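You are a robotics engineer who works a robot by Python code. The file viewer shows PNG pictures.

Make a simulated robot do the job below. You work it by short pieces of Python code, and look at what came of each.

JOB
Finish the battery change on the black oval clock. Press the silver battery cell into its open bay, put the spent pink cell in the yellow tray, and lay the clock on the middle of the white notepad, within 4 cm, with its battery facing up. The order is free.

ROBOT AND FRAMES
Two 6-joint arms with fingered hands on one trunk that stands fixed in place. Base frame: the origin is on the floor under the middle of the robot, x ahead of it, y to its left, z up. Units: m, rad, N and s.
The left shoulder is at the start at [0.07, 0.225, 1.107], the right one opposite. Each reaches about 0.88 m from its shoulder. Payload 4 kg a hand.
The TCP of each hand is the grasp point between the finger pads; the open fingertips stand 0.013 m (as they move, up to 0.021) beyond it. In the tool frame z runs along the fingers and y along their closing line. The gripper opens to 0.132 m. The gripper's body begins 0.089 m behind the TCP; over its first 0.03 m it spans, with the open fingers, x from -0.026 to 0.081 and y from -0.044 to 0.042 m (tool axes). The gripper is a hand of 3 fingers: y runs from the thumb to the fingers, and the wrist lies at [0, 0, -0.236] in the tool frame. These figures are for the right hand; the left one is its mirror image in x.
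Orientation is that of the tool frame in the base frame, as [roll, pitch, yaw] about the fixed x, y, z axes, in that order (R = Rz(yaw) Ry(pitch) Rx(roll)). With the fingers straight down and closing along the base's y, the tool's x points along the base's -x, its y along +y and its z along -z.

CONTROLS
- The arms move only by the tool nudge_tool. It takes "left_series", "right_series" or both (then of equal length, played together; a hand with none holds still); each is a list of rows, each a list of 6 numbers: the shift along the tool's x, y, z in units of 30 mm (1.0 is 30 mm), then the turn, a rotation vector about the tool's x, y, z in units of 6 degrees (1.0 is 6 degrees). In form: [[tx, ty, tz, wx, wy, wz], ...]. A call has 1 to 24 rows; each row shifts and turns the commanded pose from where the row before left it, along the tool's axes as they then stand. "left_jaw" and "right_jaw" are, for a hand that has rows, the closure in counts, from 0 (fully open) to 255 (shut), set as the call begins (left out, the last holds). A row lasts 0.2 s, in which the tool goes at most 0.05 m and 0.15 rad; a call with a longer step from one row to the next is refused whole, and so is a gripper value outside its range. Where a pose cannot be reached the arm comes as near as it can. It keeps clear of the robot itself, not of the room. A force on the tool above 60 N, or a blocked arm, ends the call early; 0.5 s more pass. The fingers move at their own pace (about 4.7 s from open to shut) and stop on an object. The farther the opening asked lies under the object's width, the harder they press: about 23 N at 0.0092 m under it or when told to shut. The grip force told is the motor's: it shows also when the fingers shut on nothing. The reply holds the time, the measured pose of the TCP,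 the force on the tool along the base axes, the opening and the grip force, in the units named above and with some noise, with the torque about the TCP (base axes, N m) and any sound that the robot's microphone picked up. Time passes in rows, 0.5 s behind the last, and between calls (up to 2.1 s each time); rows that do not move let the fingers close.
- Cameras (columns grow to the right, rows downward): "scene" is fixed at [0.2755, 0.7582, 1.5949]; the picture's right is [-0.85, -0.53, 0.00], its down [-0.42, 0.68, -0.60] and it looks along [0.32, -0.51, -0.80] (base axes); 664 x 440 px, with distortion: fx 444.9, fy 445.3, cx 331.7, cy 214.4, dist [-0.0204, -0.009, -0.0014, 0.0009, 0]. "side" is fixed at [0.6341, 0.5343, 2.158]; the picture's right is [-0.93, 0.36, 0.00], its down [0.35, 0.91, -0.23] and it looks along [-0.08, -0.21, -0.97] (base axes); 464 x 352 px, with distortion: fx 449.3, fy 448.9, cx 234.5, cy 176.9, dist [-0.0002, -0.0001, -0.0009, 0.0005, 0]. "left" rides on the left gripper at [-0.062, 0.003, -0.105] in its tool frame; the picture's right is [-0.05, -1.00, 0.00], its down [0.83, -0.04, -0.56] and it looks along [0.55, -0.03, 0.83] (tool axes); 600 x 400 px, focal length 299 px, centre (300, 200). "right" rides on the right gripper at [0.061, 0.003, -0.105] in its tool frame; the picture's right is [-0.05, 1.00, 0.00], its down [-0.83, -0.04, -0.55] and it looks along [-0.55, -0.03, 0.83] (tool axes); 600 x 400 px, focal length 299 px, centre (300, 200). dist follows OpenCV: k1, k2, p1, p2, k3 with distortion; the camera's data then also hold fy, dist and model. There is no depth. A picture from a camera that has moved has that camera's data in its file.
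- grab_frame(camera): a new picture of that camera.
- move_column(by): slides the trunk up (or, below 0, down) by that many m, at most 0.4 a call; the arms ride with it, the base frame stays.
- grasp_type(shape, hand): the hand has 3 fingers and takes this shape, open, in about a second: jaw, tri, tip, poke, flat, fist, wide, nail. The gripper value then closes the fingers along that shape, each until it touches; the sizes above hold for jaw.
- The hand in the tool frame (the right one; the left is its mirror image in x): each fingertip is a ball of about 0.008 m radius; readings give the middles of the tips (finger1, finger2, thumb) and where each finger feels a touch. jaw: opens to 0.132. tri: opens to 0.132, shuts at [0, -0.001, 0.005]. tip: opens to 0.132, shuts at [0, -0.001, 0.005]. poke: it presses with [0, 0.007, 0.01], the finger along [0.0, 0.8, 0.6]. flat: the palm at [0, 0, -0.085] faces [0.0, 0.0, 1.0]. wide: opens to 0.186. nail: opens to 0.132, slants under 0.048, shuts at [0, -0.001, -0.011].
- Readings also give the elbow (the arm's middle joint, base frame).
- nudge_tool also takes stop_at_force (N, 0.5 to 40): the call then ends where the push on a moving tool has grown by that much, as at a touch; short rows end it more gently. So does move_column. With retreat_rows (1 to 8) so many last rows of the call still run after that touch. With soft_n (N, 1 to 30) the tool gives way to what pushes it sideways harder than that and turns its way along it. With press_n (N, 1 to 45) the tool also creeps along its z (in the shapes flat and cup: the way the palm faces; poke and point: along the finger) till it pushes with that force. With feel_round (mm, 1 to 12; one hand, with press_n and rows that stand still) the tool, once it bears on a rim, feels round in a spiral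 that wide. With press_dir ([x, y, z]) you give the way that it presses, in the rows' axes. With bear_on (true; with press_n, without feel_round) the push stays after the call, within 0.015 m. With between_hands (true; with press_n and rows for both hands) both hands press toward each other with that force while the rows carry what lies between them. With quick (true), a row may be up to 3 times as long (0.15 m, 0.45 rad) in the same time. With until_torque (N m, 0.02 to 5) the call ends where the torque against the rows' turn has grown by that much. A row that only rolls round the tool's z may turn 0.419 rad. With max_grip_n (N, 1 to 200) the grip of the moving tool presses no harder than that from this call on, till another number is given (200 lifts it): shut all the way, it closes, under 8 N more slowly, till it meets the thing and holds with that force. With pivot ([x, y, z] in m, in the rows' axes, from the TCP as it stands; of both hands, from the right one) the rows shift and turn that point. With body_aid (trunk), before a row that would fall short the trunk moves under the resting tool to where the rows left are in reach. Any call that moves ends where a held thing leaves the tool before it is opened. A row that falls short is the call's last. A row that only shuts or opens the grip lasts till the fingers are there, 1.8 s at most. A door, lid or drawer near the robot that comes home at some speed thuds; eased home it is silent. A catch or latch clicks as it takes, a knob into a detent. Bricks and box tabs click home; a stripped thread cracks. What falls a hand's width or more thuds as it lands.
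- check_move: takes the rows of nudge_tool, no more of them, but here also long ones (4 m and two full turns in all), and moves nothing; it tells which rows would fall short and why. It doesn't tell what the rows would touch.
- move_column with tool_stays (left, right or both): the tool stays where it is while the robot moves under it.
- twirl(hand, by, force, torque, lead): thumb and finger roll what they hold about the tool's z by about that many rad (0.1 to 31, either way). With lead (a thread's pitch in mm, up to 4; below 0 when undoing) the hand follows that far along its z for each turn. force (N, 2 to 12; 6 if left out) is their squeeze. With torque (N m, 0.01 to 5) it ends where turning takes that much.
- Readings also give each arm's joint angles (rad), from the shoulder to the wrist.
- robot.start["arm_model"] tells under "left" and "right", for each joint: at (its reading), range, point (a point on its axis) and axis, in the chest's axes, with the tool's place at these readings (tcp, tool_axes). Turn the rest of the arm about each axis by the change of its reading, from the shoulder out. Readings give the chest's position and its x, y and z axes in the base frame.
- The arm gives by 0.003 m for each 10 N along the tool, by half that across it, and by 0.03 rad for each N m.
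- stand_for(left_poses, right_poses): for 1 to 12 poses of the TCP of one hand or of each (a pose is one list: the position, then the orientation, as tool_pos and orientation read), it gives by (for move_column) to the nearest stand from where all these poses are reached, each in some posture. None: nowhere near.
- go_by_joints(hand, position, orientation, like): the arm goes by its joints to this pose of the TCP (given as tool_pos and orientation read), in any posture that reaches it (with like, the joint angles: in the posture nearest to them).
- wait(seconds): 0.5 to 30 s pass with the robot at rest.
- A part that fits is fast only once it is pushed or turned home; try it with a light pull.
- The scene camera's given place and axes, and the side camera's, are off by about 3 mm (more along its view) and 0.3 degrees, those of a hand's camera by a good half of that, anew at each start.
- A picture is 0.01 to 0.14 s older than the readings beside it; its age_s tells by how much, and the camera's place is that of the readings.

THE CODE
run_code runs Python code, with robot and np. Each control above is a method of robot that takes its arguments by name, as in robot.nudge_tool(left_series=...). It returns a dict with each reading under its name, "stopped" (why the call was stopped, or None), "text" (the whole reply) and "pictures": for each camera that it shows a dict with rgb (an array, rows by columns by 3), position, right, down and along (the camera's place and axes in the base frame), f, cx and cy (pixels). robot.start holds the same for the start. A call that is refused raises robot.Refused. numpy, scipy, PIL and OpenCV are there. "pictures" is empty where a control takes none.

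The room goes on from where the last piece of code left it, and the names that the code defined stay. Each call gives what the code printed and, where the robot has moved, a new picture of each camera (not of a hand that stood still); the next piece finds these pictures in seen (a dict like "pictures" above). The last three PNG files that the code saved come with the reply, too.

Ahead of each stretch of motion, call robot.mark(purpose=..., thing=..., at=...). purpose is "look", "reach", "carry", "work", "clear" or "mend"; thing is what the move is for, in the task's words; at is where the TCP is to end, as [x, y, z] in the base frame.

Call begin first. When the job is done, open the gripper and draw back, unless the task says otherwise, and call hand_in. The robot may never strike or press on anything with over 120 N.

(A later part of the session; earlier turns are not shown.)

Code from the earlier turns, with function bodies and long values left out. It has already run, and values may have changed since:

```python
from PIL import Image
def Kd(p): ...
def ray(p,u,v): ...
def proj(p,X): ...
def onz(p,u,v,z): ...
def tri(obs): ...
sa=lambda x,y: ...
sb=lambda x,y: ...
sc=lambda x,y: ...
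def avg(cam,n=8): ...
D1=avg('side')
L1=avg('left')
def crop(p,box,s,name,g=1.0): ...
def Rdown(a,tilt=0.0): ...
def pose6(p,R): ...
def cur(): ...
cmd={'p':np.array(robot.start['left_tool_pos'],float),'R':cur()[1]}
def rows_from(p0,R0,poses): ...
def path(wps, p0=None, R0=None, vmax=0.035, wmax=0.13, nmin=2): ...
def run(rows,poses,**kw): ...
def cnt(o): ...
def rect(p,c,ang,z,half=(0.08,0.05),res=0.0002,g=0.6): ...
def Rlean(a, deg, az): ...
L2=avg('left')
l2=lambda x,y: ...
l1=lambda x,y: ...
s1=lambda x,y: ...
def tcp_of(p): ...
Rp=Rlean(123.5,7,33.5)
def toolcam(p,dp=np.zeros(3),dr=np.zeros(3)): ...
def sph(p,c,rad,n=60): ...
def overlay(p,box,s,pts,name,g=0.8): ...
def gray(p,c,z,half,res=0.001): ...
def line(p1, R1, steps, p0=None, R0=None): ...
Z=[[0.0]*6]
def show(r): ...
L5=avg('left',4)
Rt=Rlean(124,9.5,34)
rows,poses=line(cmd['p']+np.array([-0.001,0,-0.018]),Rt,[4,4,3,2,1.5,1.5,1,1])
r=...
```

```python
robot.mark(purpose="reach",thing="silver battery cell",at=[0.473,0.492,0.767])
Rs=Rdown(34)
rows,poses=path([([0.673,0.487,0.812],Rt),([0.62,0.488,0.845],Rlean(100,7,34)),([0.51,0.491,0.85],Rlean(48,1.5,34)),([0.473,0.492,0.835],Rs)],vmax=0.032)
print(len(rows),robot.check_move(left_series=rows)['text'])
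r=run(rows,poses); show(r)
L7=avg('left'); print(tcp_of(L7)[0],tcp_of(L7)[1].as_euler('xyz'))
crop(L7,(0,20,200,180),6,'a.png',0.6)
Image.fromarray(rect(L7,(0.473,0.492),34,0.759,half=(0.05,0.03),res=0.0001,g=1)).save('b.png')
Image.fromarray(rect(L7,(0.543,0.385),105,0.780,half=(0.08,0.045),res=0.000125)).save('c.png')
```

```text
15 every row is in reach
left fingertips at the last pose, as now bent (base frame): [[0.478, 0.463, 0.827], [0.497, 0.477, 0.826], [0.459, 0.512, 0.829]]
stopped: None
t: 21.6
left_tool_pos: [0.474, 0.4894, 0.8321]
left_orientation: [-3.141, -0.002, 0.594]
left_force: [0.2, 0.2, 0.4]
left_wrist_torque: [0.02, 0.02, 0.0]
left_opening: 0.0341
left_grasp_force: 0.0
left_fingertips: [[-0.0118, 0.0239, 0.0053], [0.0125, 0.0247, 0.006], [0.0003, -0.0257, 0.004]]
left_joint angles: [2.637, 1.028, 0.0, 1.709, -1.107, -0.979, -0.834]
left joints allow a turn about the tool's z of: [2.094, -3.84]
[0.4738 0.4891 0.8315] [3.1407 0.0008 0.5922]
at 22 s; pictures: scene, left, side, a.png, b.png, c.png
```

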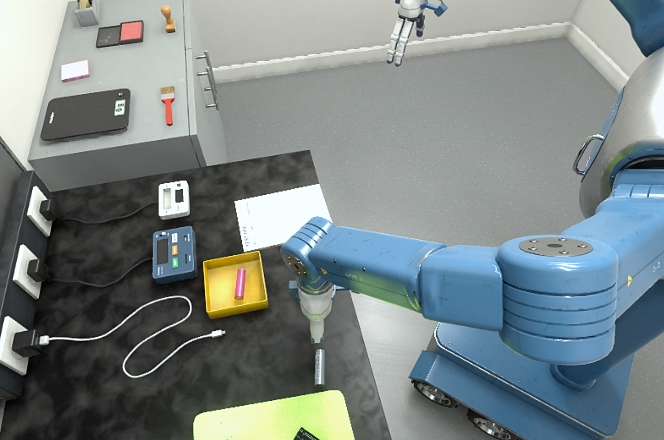

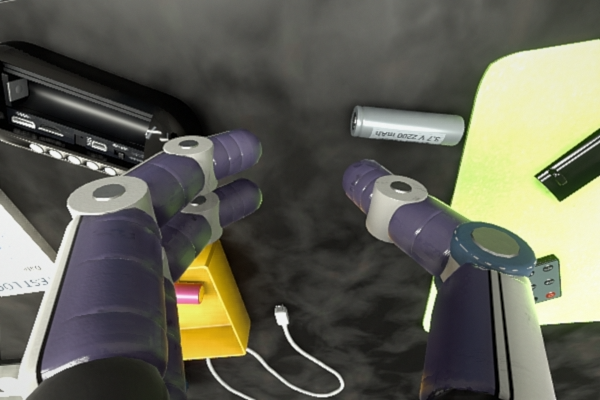

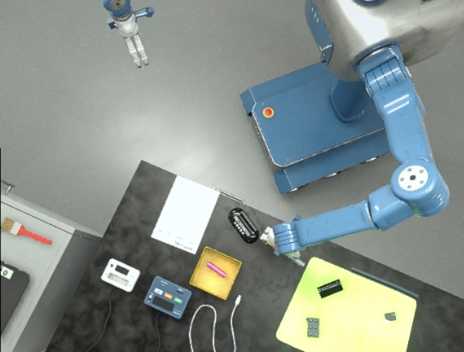

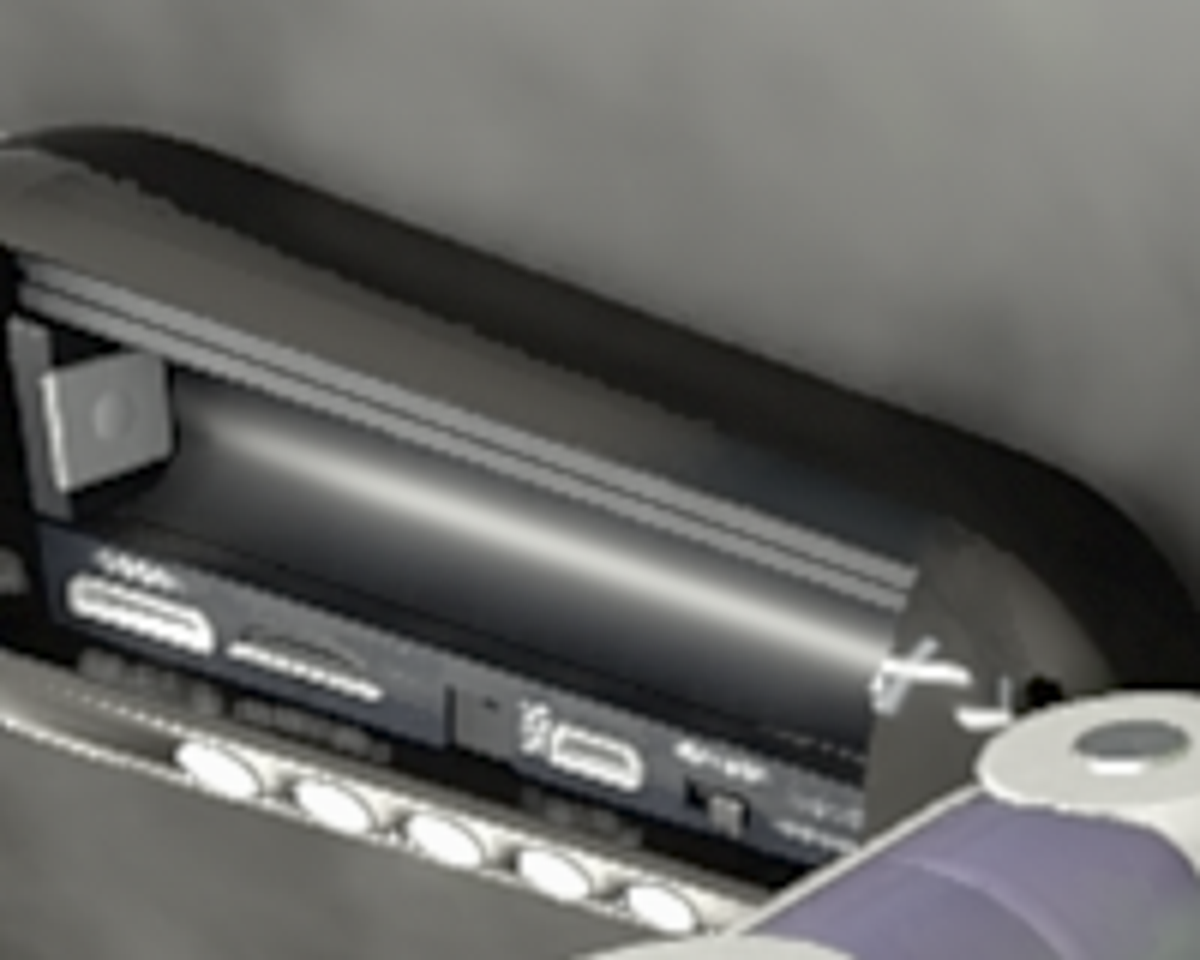

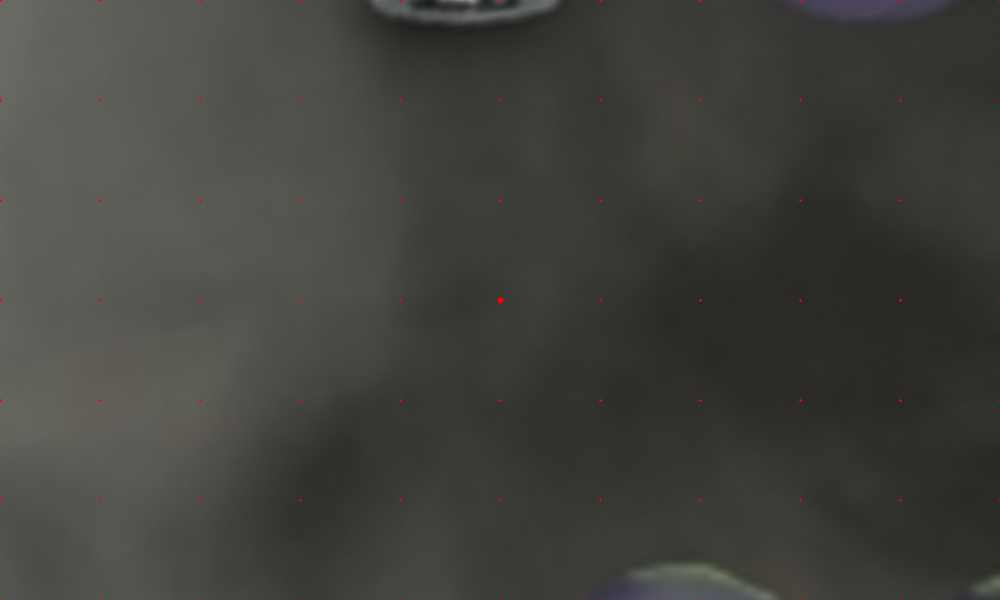

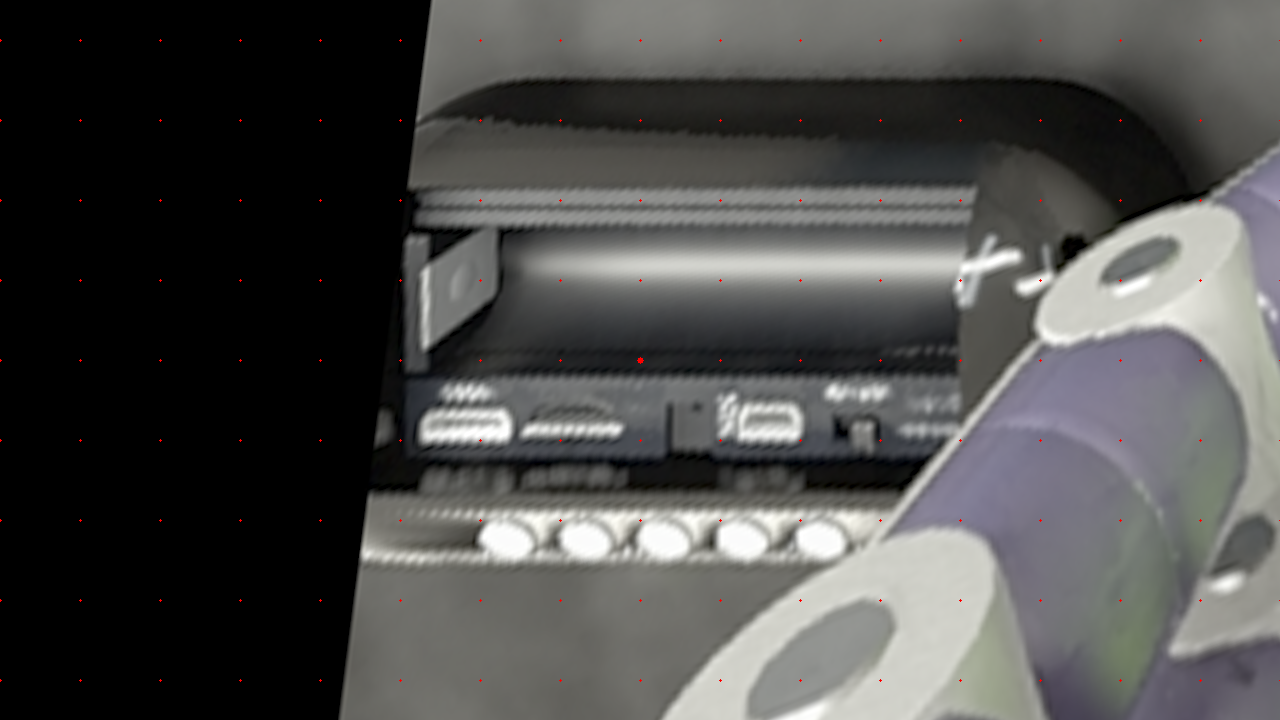

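```python
L7b=avg('left'); S7=avg('scene'); D7=avg('side')
print(np.abs(L7b['rgb']-L7['rgb'])[90:160,340:480].max(), np.abs(L7b['rgb']-L7['rgb'])[90:160,340:480].mean())
crop(L7b,(330,80,500,170),7,'a.png',1.0)
a=onz(L7b,355,121,0.759);b=onz(L7b,461,131,0.759);print(a,b,(a+b)/2,np.linalg.norm(a-b),np.degrees(np.arctan2(*(b-a)[1::-1])))
c=(a+b)/2
Image.fromarray(np.vstack([rect(p,c,121,0.759,half=(0.06,0.02),res=0.0001,g=1) for p in (L7b,S7,D7)])).save('b.png')
Image.fromarray(np.hstack([D1['rgb'][150:,80:],D7['rgb'][150:,80:]]).astype(np.uint8)).resize((1536,404),Image.BICUBIC).save('c.png')
```

```text
2.25 0.48963860544217686
[0.453  0.5155 0.759 ] [0.4184 0.5722 0.759 ] [0.4357 0.5438 0.759 ] 0.06650656174244833 121.41784106748729
at 22 s; pictures: a.png, b.png, c.png
```

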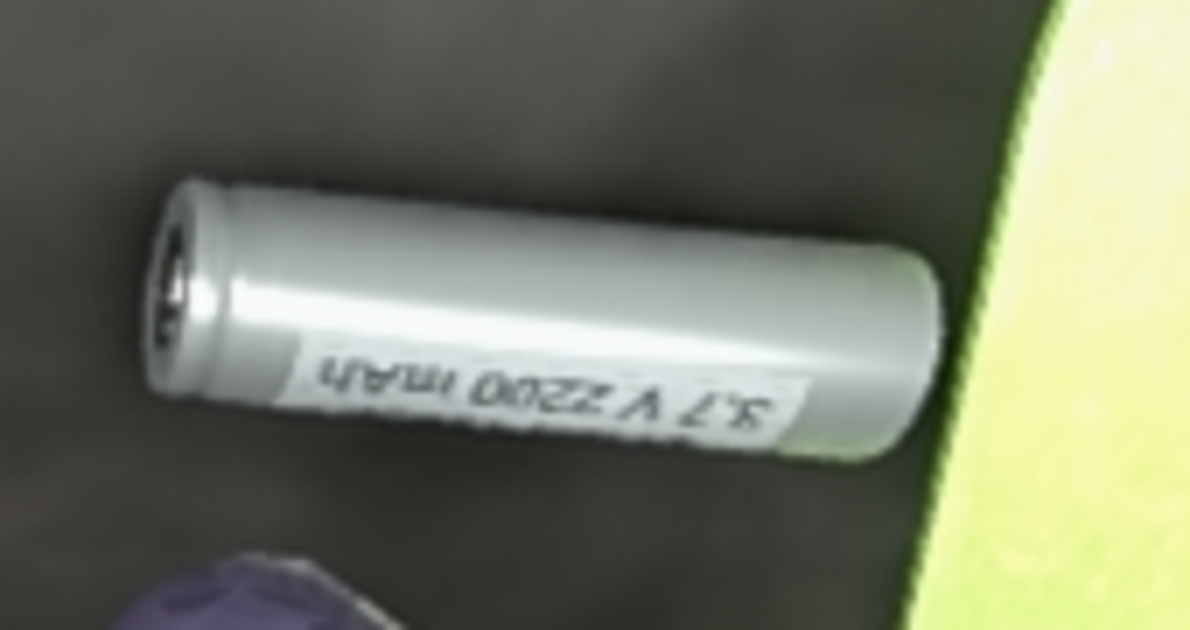

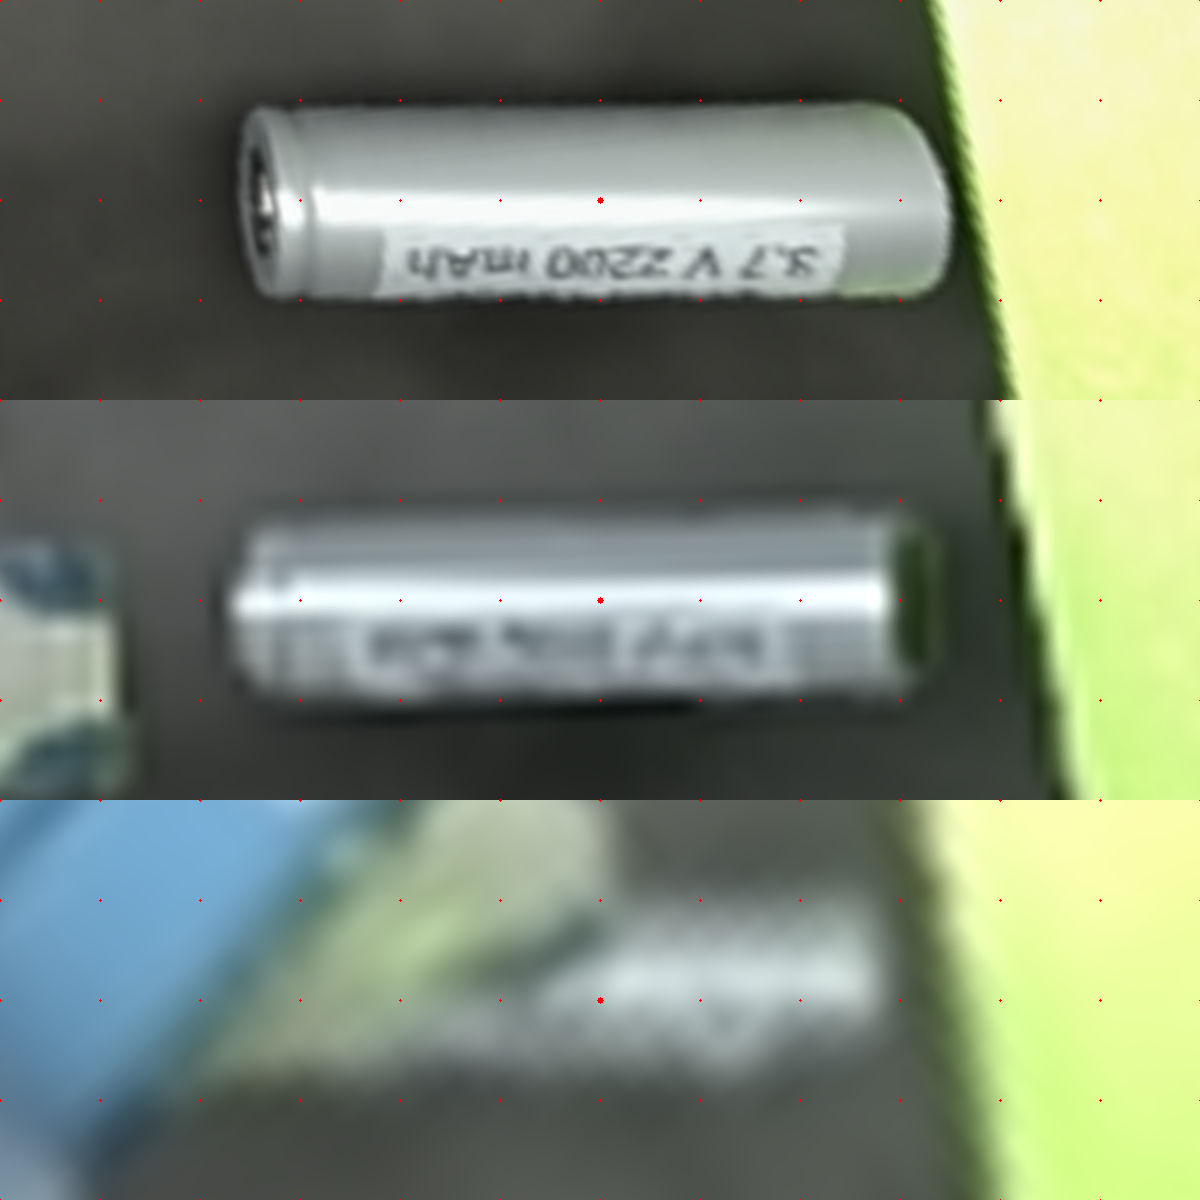

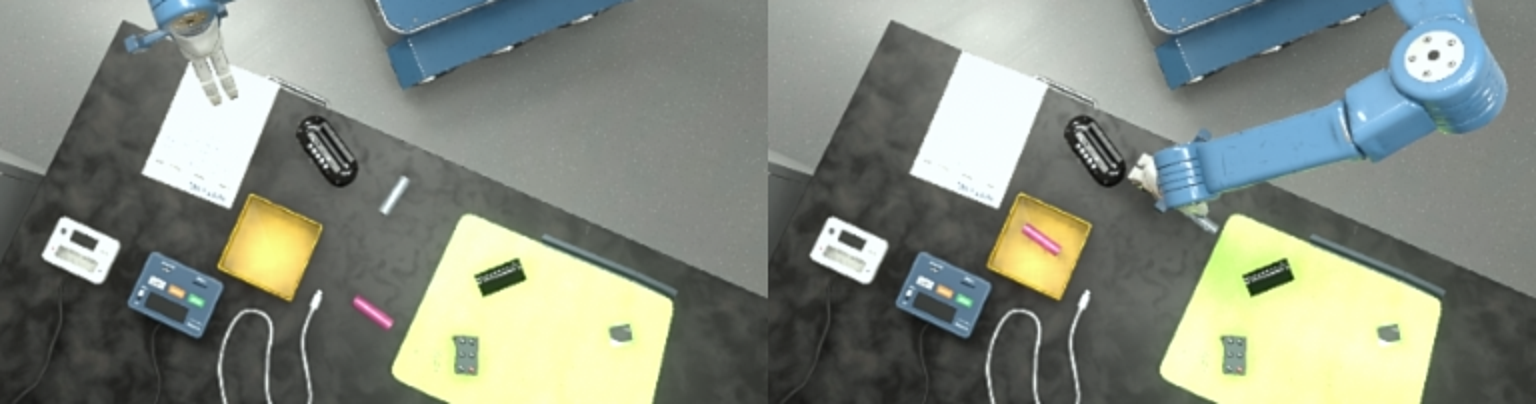

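```python
l7=lambda x,y:(L7,0+(x+.5)/6-.5,20+(y+.5)/6-.5)
C0=np.array([0.543,0.385,0]); ex=np.array([np.cos(np.radians(105)),np.sin(np.radians(105)),0]); ey=np.array([-ex[1],ex[0],0])
def loc(X): d=np.array(X)-C0; return np.array([d@ex,d@ey,d[2]])*1000
def glo(a,b,z): return C0+(a*ex+b*ey+np.array([0,0,z]))/1000
for n,o in {'b1':[l2(591,308),l1(470,332),l7(220,768)],'b3':[l2(477,406),l1(323,361),l7(445,838)],'b5':[l2(369,503),l1(175,394),l7(662,905)],
 'usb':[l2(472,497),l7(596,757),l1(308,440)],'reset':[l2(538,448),l7(490,705)],'plateA':[l2(775,340),l7(62,490)],'plateB':[l2(820,392),l7(45,380)],'screw':[l2(382,777),l7(1042,690)]}.items():
    X,e=tri(o); print(n,np.round(loc(X),1),e)
for z,nm in ((0.772,'a.png'),(0.776,'b.png')):
    Image.fromarray(np.vstack([rect(p,(0.543,0.385),105,z,half=(0.065,0.028),res=0.000125) for p in (L1,L2,L7)])).save(nm)
crop(L2,(295,155,335,195),24,'c.png',0.7)
```

```text
b1 [-14.4 -19.5 782.8] [0.0007, 0.0009, 0.0004]
b3 [  4.8 -19.7 782.7] [0.0009, 0.0009, 0.0003]
b5 [ 24.4 -19.5 783. ] [0.0011, 0.001, 0.0003]
usb [ 15.   -8.8 777.6] [0.0009, 0.0005, 0.0013]
reset [  4.9  -8.1 776.5] [0.0002, 0.0002]
plateA [-27.8   1.  779.2] [0.0002, 0.0002]
plateB [-27.9  10.7 779.2] [0.0002, 0.0002]
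screw [ 54.5  14.5 780.7] [0.0005, 0.0005]
at 22 s; pictures: a.png, b.png, c.png
```

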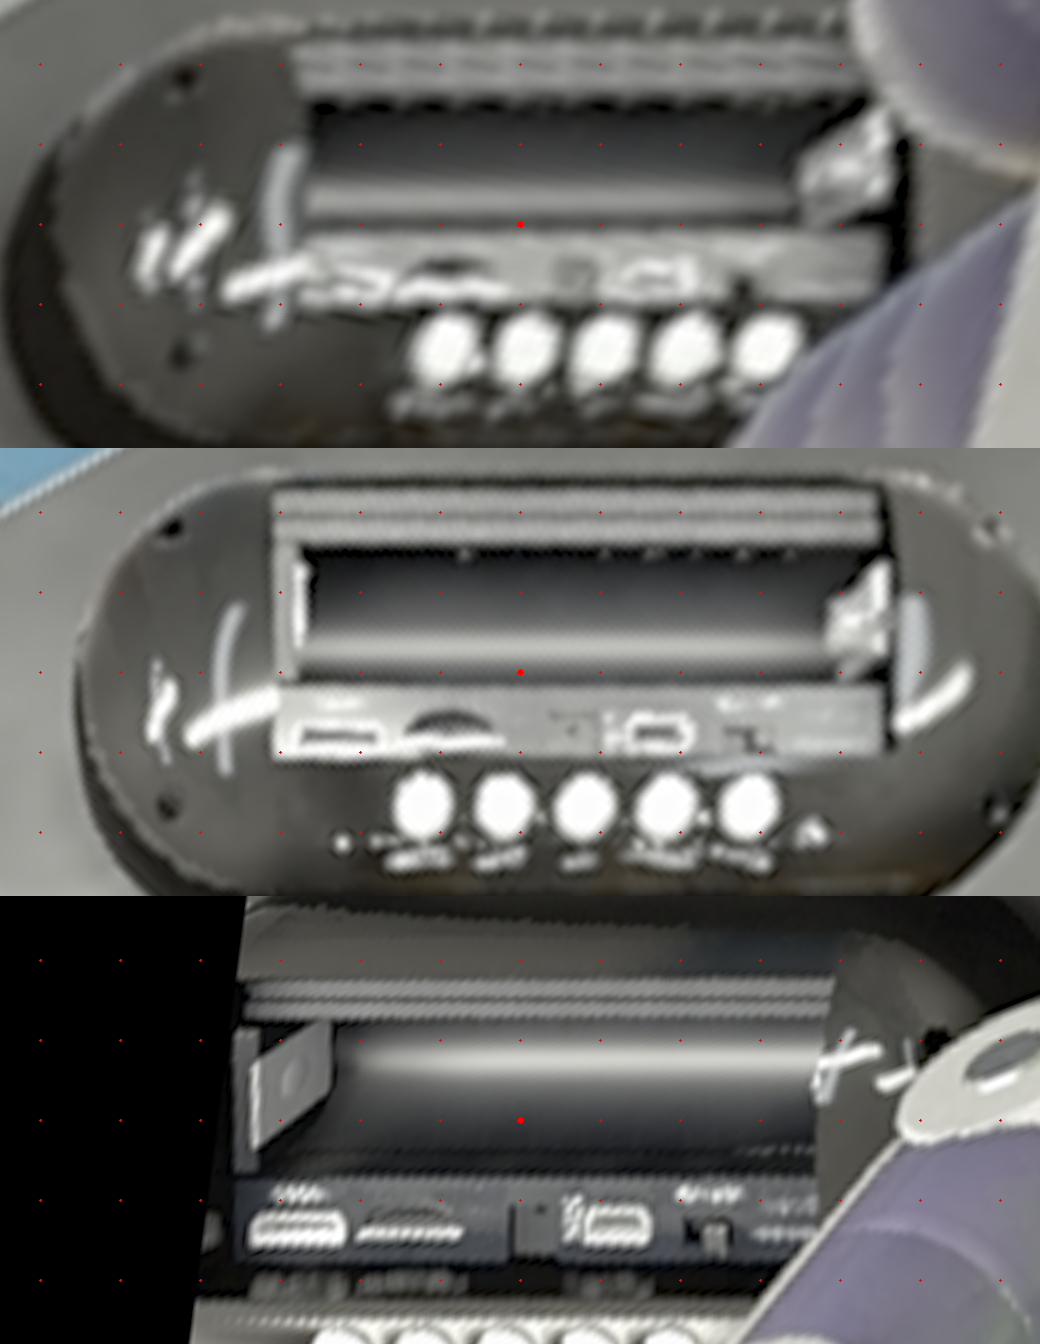

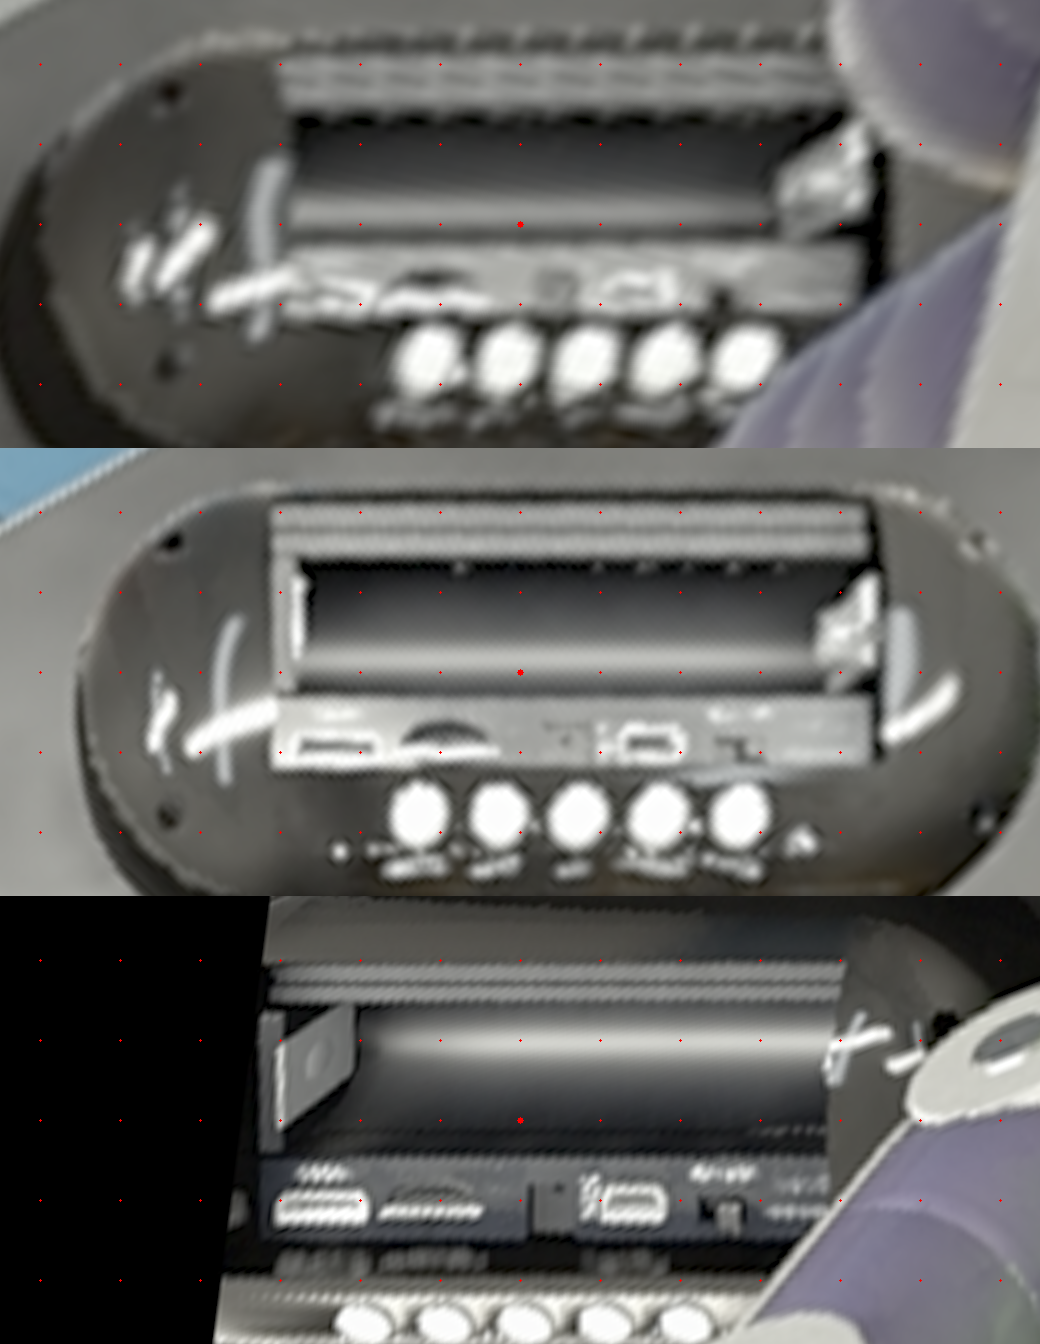

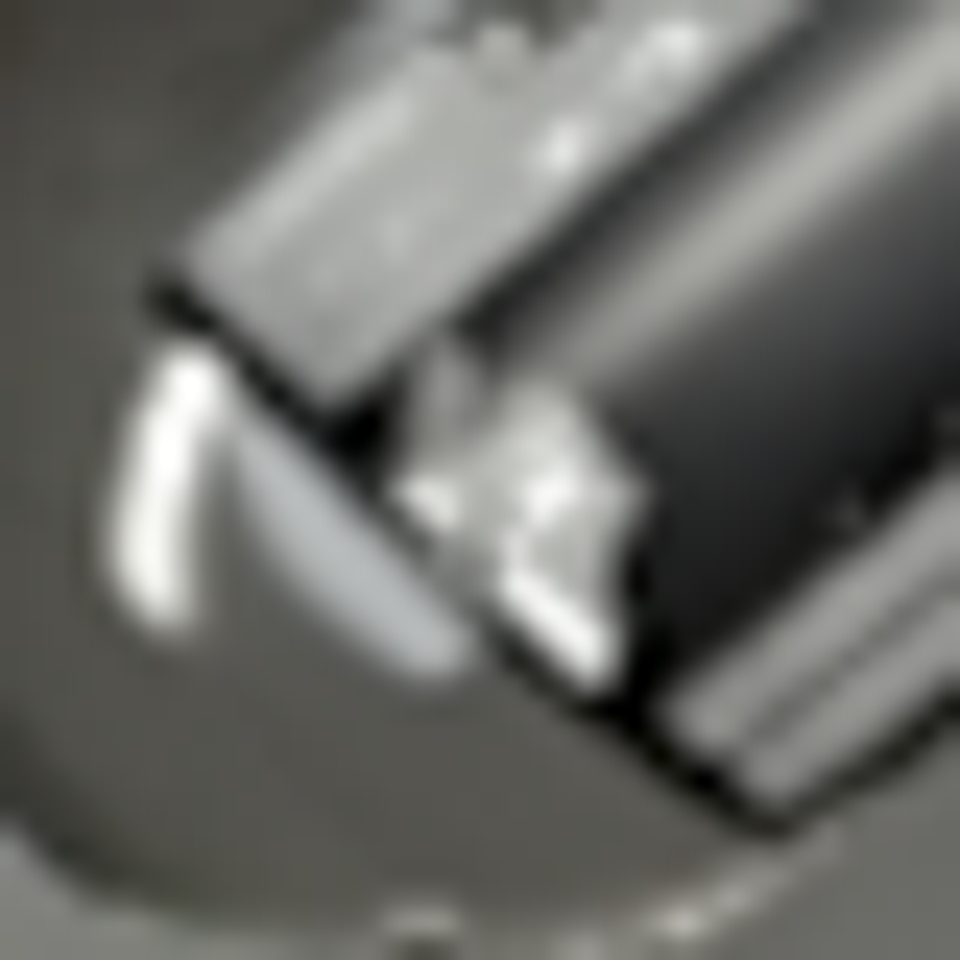

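```python
robot.mark(purpose="reach",thing="silver battery cell",at=[0.4363,0.5428,0.7675])
Rs=Rdown(121.4)
cmd['p']=cmd['p']+0.6*(tcp_of(L7)[0]-cmd['p'])
rows,poses=path([([0.441,0.536,0.812],Rdown(108)),([0.4363,0.5428,0.793],Rs)],vmax=0.02,wmax=0.135)
print(len(rows),robot.check_move(left_series=rows)['text'])
r=run(rows,poses); show(r)
L8=avg('left'); print(tcp_of(L8)[0],tcp_of(L8)[1].as_euler('xyz'))
Image.fromarray(rect(L8,(0.4363,0.5428),121.4,0.759,half=(0.05,0.03),res=0.0001,g=1)).save('b.png')
```

```text
13 every row is in reach
left fingertips at the last pose, as now bent (base frame): [[0.464, 0.546, 0.788], [0.452, 0.567, 0.788], [0.414, 0.53, 0.788]]
stopped: None
t: 25.4
left_tool_pos: [0.4378, 0.542, 0.7936]
left_orientation: [-3.134, -0.005, 2.117]
left_force: [-1.3, -0.1, 0.3]
left_wrist_torque: [0.0, 0.04, -0.01]
left_opening: 0.0341
left_grasp_force: 0.1
left_fingertips: [[-0.0118, 0.0239, 0.0053], [0.0117, 0.0249, 0.0048], [0.0003, -0.0257, 0.004]]
left_joint angles: [2.745, 1.349, 0.0, 1.656, -1.389, -1.147, 0.639]
left joints allow a turn about the tool's z of: [3.491, -2.269]
[0.4372 0.5441 0.7935] [-3.1363 -0.0059  2.1153]
at 25 s; pictures: scene, left, side, b.png
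```

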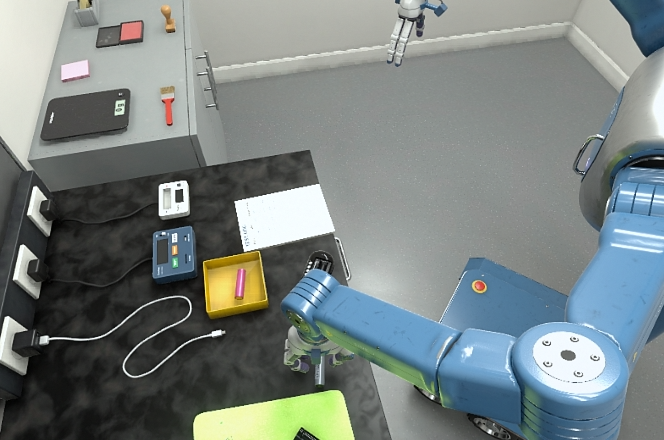

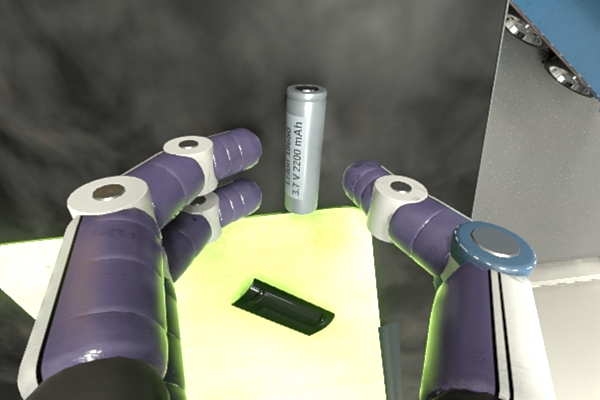

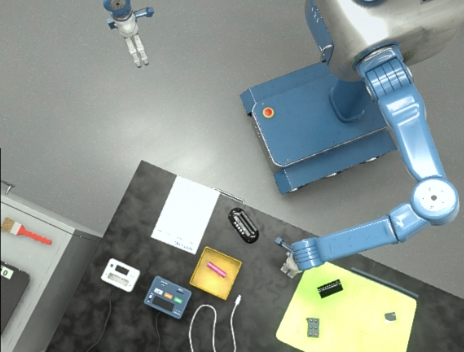

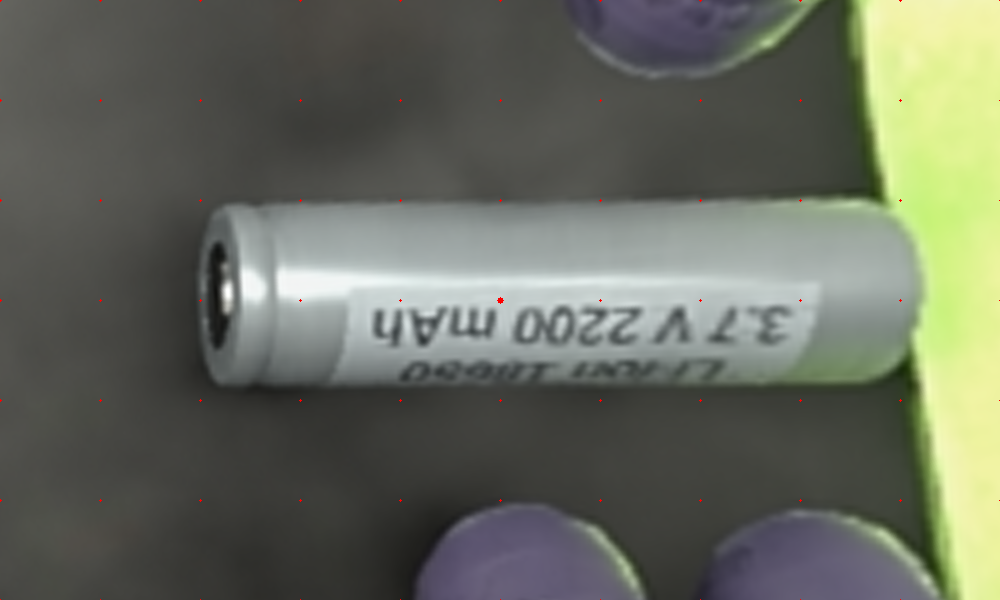

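```python
rows,poses=line(cmd['p']+Rs.apply([0.002,-0.0003,0.0262]),Rs,[6,8,7,3.5,1.5])
r=run(rows,poses); show(r)
if r['stopped'] is None and 0.7645<r['left_tool_pos'][2]<0.7695:
    r=run(Z*2,[],left_jaw=255,max_grip_n=10); show(r)
L9=avg('left'); print(tcp_of(L9)[0],tcp_of(L9)[1].as_euler('xyz'))
crop(L9,(180,60,420,290),5,'a.png',0.8)
```

```text
stopped: None
t: 26.6
left_tool_pos: [0.4354, 0.5439, 0.7682]
left_orientation: [-3.134, -0.005, 2.117]
left_force: [0.3, -0.1, -0.6]
left_wrist_torque: [0.0, -0.01, 0.0]
left_opening: 0.0341
left_grasp_force: 0.1
left_fingertips: [[-0.0118, 0.0239, 0.0053], [0.0117, 0.0249, 0.0048], [0.0003, -0.0257, 0.004]]
left_joint angles: [2.618, 1.29, 0.0, 1.635, -1.33, -1.021, 0.62]
left joints allow a turn about the tool's z of: [3.491, -2.443]
stopped: None
t: 28.3
left_tool_pos: [0.4354, 0.544, 0.7682]
left_orientation: [-3.134, -0.005, 2.117]
left_force: [-0.8, -0.7, 0.6]
left_mean force: [0.0, 0.05, 0.21]
left_wrist_torque: [-0.02, 0.01, -0.03]
left_opening: 0.0138
left_grasp_force: 9.7
left_fingertips: [[-0.0123, 0.0137, 0.005], [0.0128, 0.0144, 0.0054], [0.0002, -0.0143, 0.0041]]
left_touch: [[-0.0121, 0.0084, 0.0066], [0.0108, 0.0081, 0.0073], [-0.0001, -0.0095, 0.0062]]
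left_joint angles: [2.618, 1.292, 0.0, 1.635, -1.332, -1.023, 0.62]
left joints allow a turn about the tool's z of: [3.491, -2.443]
[0.4356 0.5466 0.7675] [-3.1361 -0.0045  2.117 ]
at 28 s; pictures: scene, left, side, a.png
```

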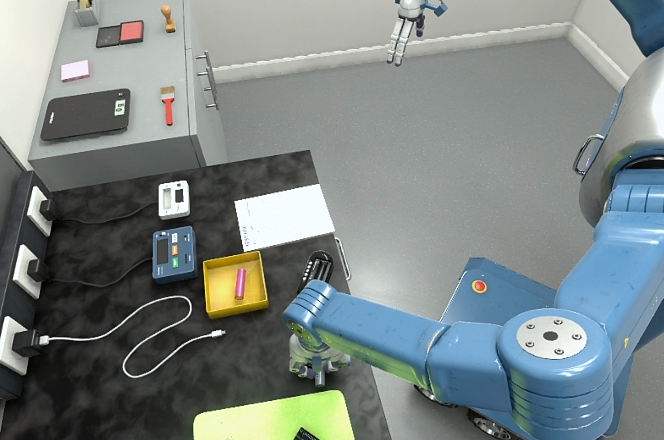

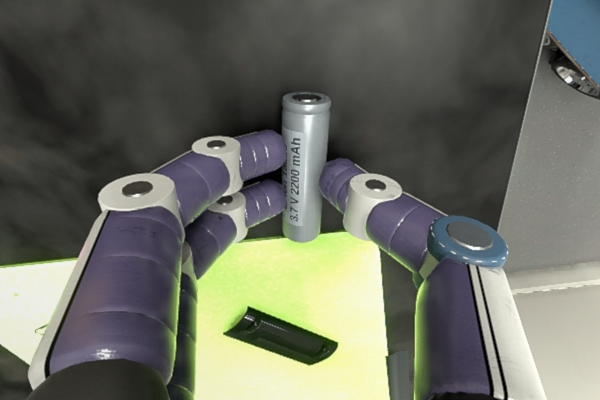

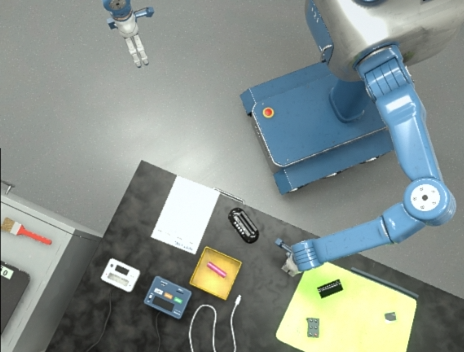

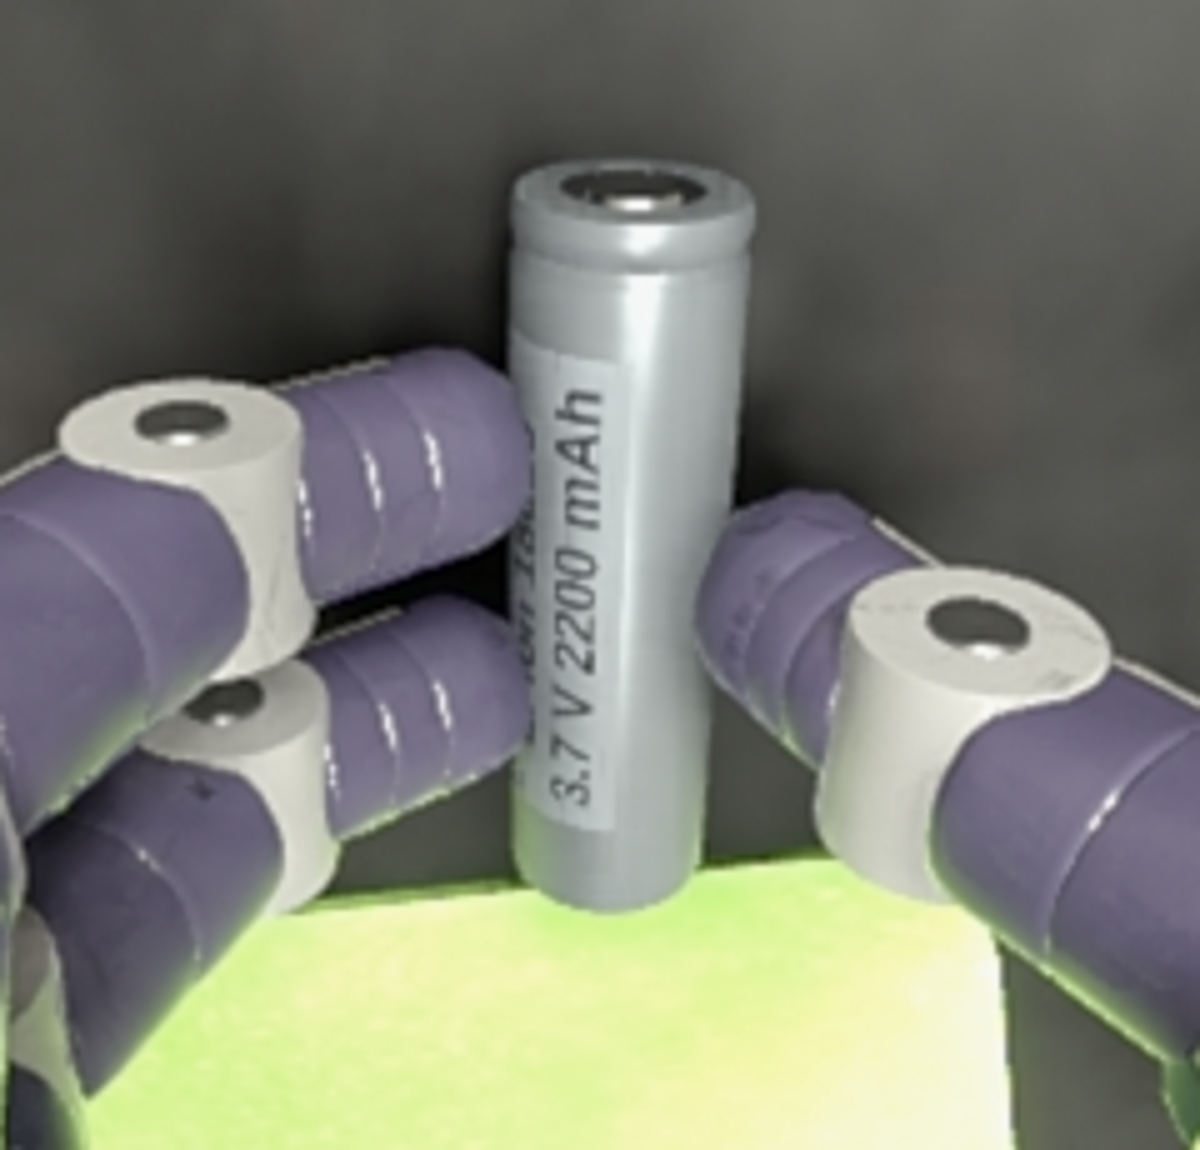

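```python
robot.mark(purpose="carry",thing="silver battery cell",at=[0.536,0.3888,0.796])
rows,poses=path([([0.438,0.540,0.795],Rs),(glo(125,45,819),Rdown(113)),(glo(62,24,820),Rdown(107))],vmax=0.026)
print(len(rows),robot.check_move(left_series=rows)['text'])
r=run(rows,poses); show(r)
L10=avg('left',12); print(tcp_of(L10)[0],tcp_of(L10)[1].as_euler('xyz'),cmd['p'])
crop(L10,(190,0,350,140),8,'a.png',0.6)
Image.fromarray(rect(L10,(0.543,0.385),105,0.777,half=(0.065,0.035),res=0.0001)).save('b.png')
```

```text
7 every row is in reach
left fingertips at the last pose, as now bent (base frame): [[0.521, 0.432, 0.814], [0.514, 0.455, 0.815], [0.489, 0.435, 0.815]]
stopped: None
t: 30.8
left_tool_pos: [0.5027, 0.4381, 0.8181]
left_orientation: [3.134, -0.004, 1.866]
left_force: [-0.3, 0.8, -0.8]
left_wrist_torque: [-0.01, -0.01, 0.01]
left_opening: 0.0133
left_grasp_force: 9.9
left_fingertips: [[-0.0123, 0.0137, 0.005], [0.0123, 0.0142, 0.0059], [0.0002, -0.0143, 0.0041]]
left_touch: [[-0.0121, 0.0092, 0.0063], [0.0112, 0.0085, 0.0065], [-0.0002, -0.0083, 0.0065]]
left_joint angles: [2.47, 0.763, 0.0, 1.712, -0.862, -0.777, 0.438]
left joints allow a turn about the tool's z of: [3.316, -2.618]
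[0.5027 0.4395 0.8176] [ 3.1336 -0.0007  1.8648] [0.5038 0.4387 0.82  ]
at 31 s; pictures: scene, left, side, a.png, b.png
```

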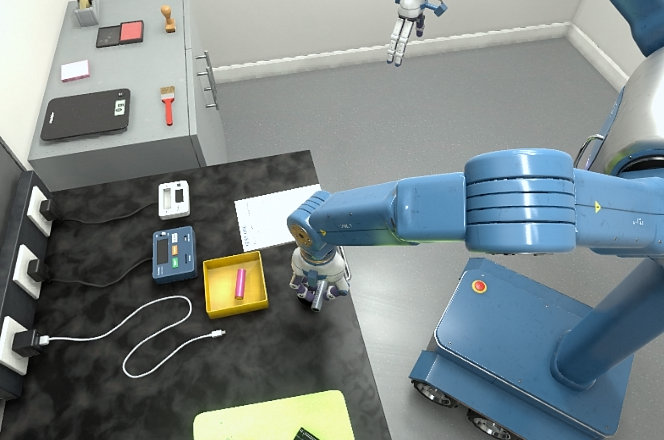

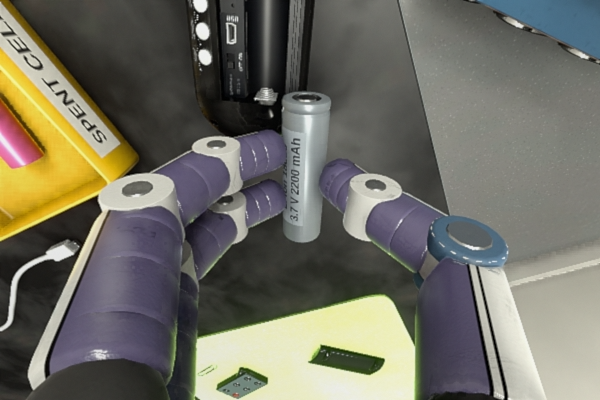

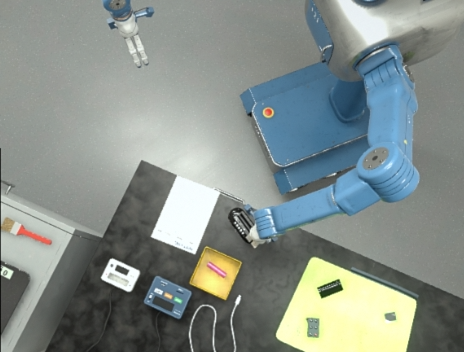

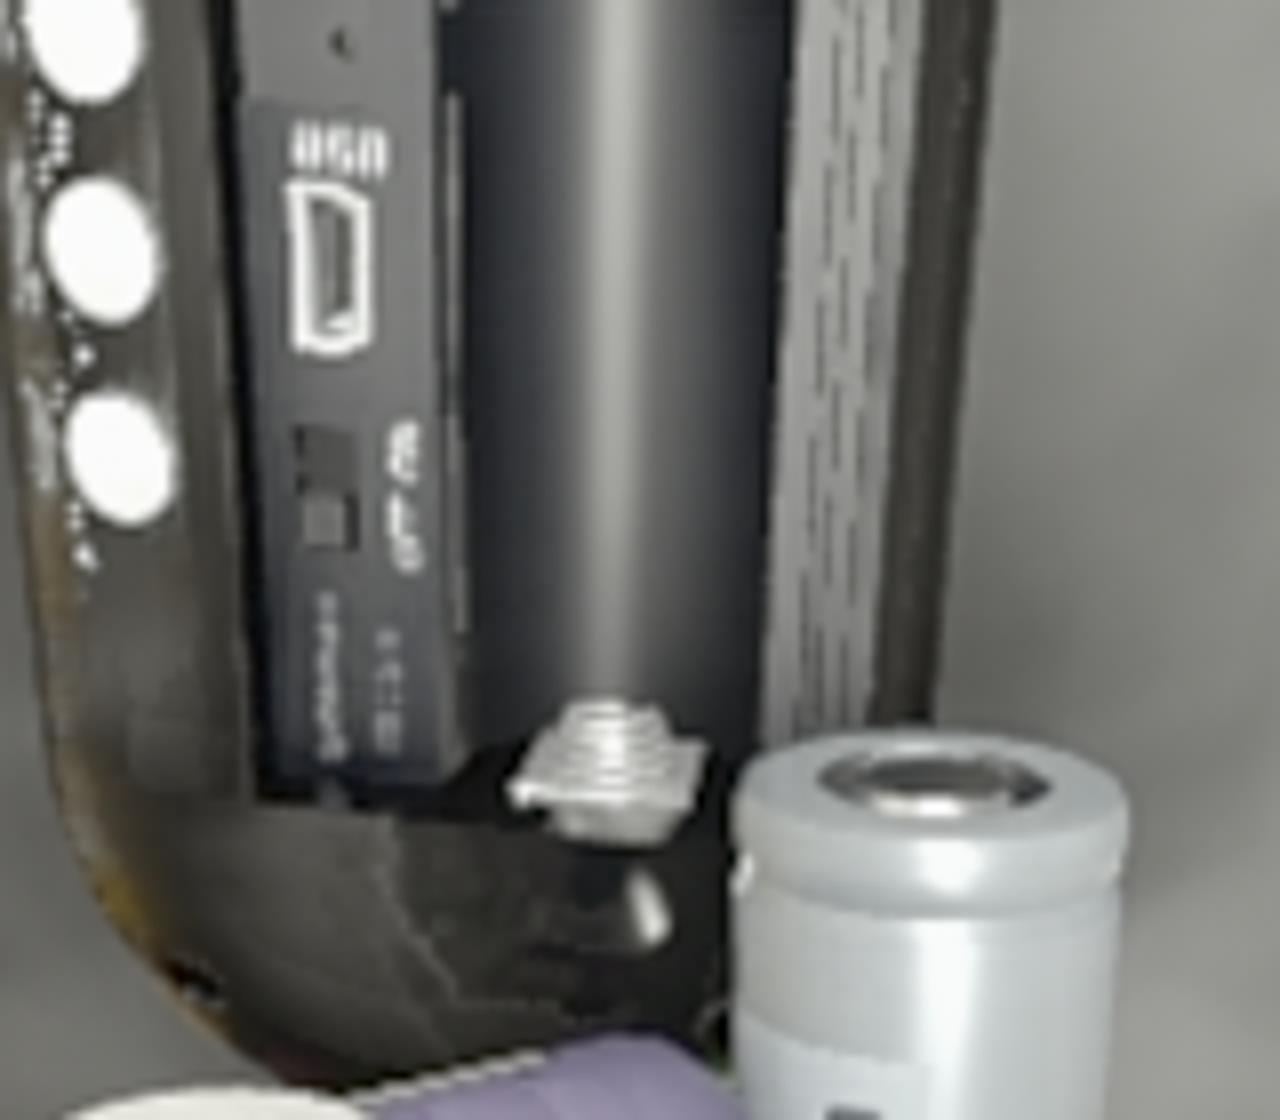

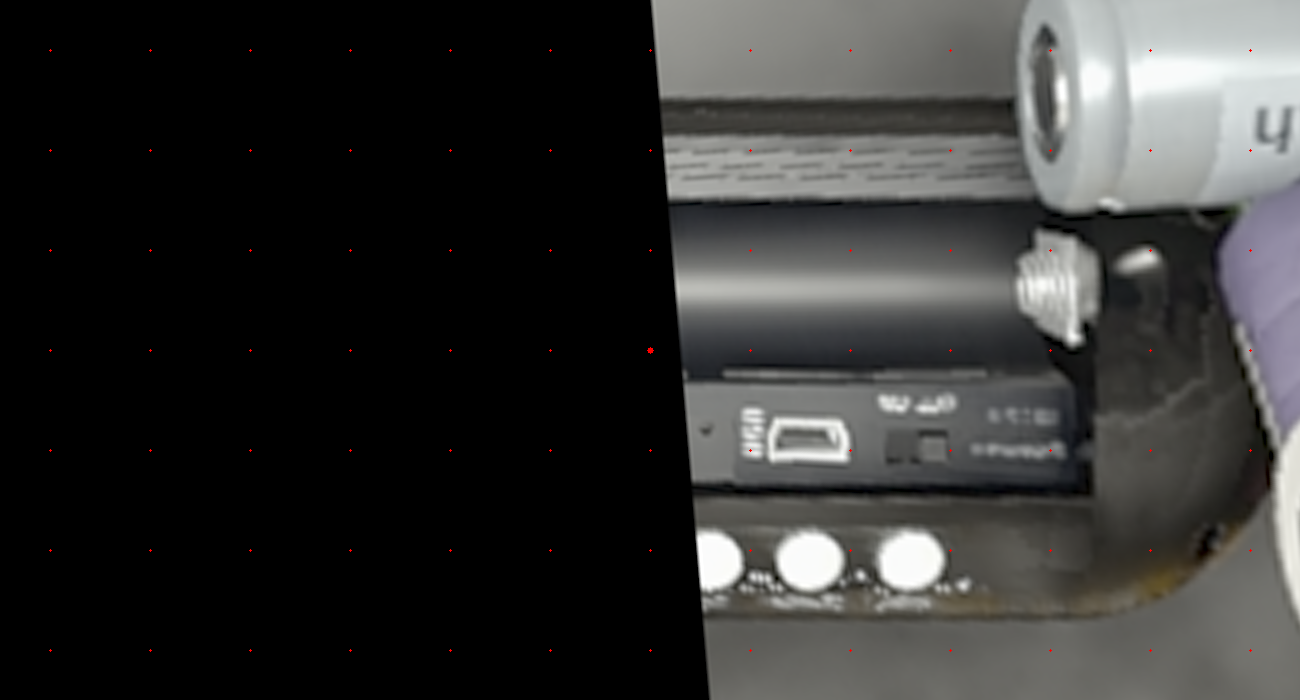

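```python
from scipy.optimize import least_squares
l10=lambda x,y:(L10,190+(x+.5)/8-.5,0+(y+.5)/8-.5)
for n,o in {'b5':[l10(120,460),l7(662,905),l2(369,503)],'b4':[l10(102,250),l7(555,872),l2(422,455)],'reset':[l10(341,42),l7(490,705),l2(538,448)],'usb':[l10(331,268),l7(596,757),l2(472,497)],'spring tip':[l10(610,705),(L2,295+590/24-.5,155+440/24-.5)]}.items():
    X,e=tri(o); print(n,np.round(loc(X),1),e)
def cyl(c,d,rad=0.00915,Lh=0.0325,n=70):
    d=np.array(d,float)/np.linalg.norm(d); a=np.cross(d,[0,0,1.]);a/=np.linalg.norm(a); b=np.cross(d,a); t=np.linspace(0,2*np.pi,n)
    ring=rad*(np.cos(t)[:,None]*a+np.sin(t)[:,None]*b)
    return [np.array(c)-Lh*d+ring,np.array(c)+Lh*d+ring]
T10=toolcam(L10)
overlay(T10,(255,80,355,250),7,cyl([0.0003,-0.0007,0.0085],[1,0.0,0]),'a.png')
overlay(L10,(190,0,350,140),8,[np.array([glo(a,b,z) for a in np.arange(0,44,1)]) for b,z in [(5.8-9.2,777),(5.8+9.2,775.5)]]+[cyl(glo(5.5,5.8,773),ex)[1]],'b.png',0.6)
overlay(L7,(0,20,200,180),6,[np.array([glo(a,b,z) for a in np.arange(-28,44,1)]) for b,z in [(5.8-9.2,777),(5.8+9.2,775.5)]]+[np.vstack([cyl(glo(5.2,5.8,773),ex)[0],glo(-27.3,5.8,773)])],'c.png',0.6)
```

```text
b5 [ 24.9 -19.5 783.5] [0.0004, 0.0006, 0.0006]
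b4 [ 15.1 -19.6 783.3] [0.0004, 0.0005, 0.0006]
reset [  5.1  -8.  776.6] [0.0004, 0.0001, 0.0004]
usb [ 15.6  -9.  778.1] [0.0003, 0.0003, 0.0004]
spring tip [ 38.4   5.8 772. ] [0.0003, 0.0003]
at 31 s; pictures: a.png, b.png, c.png
```

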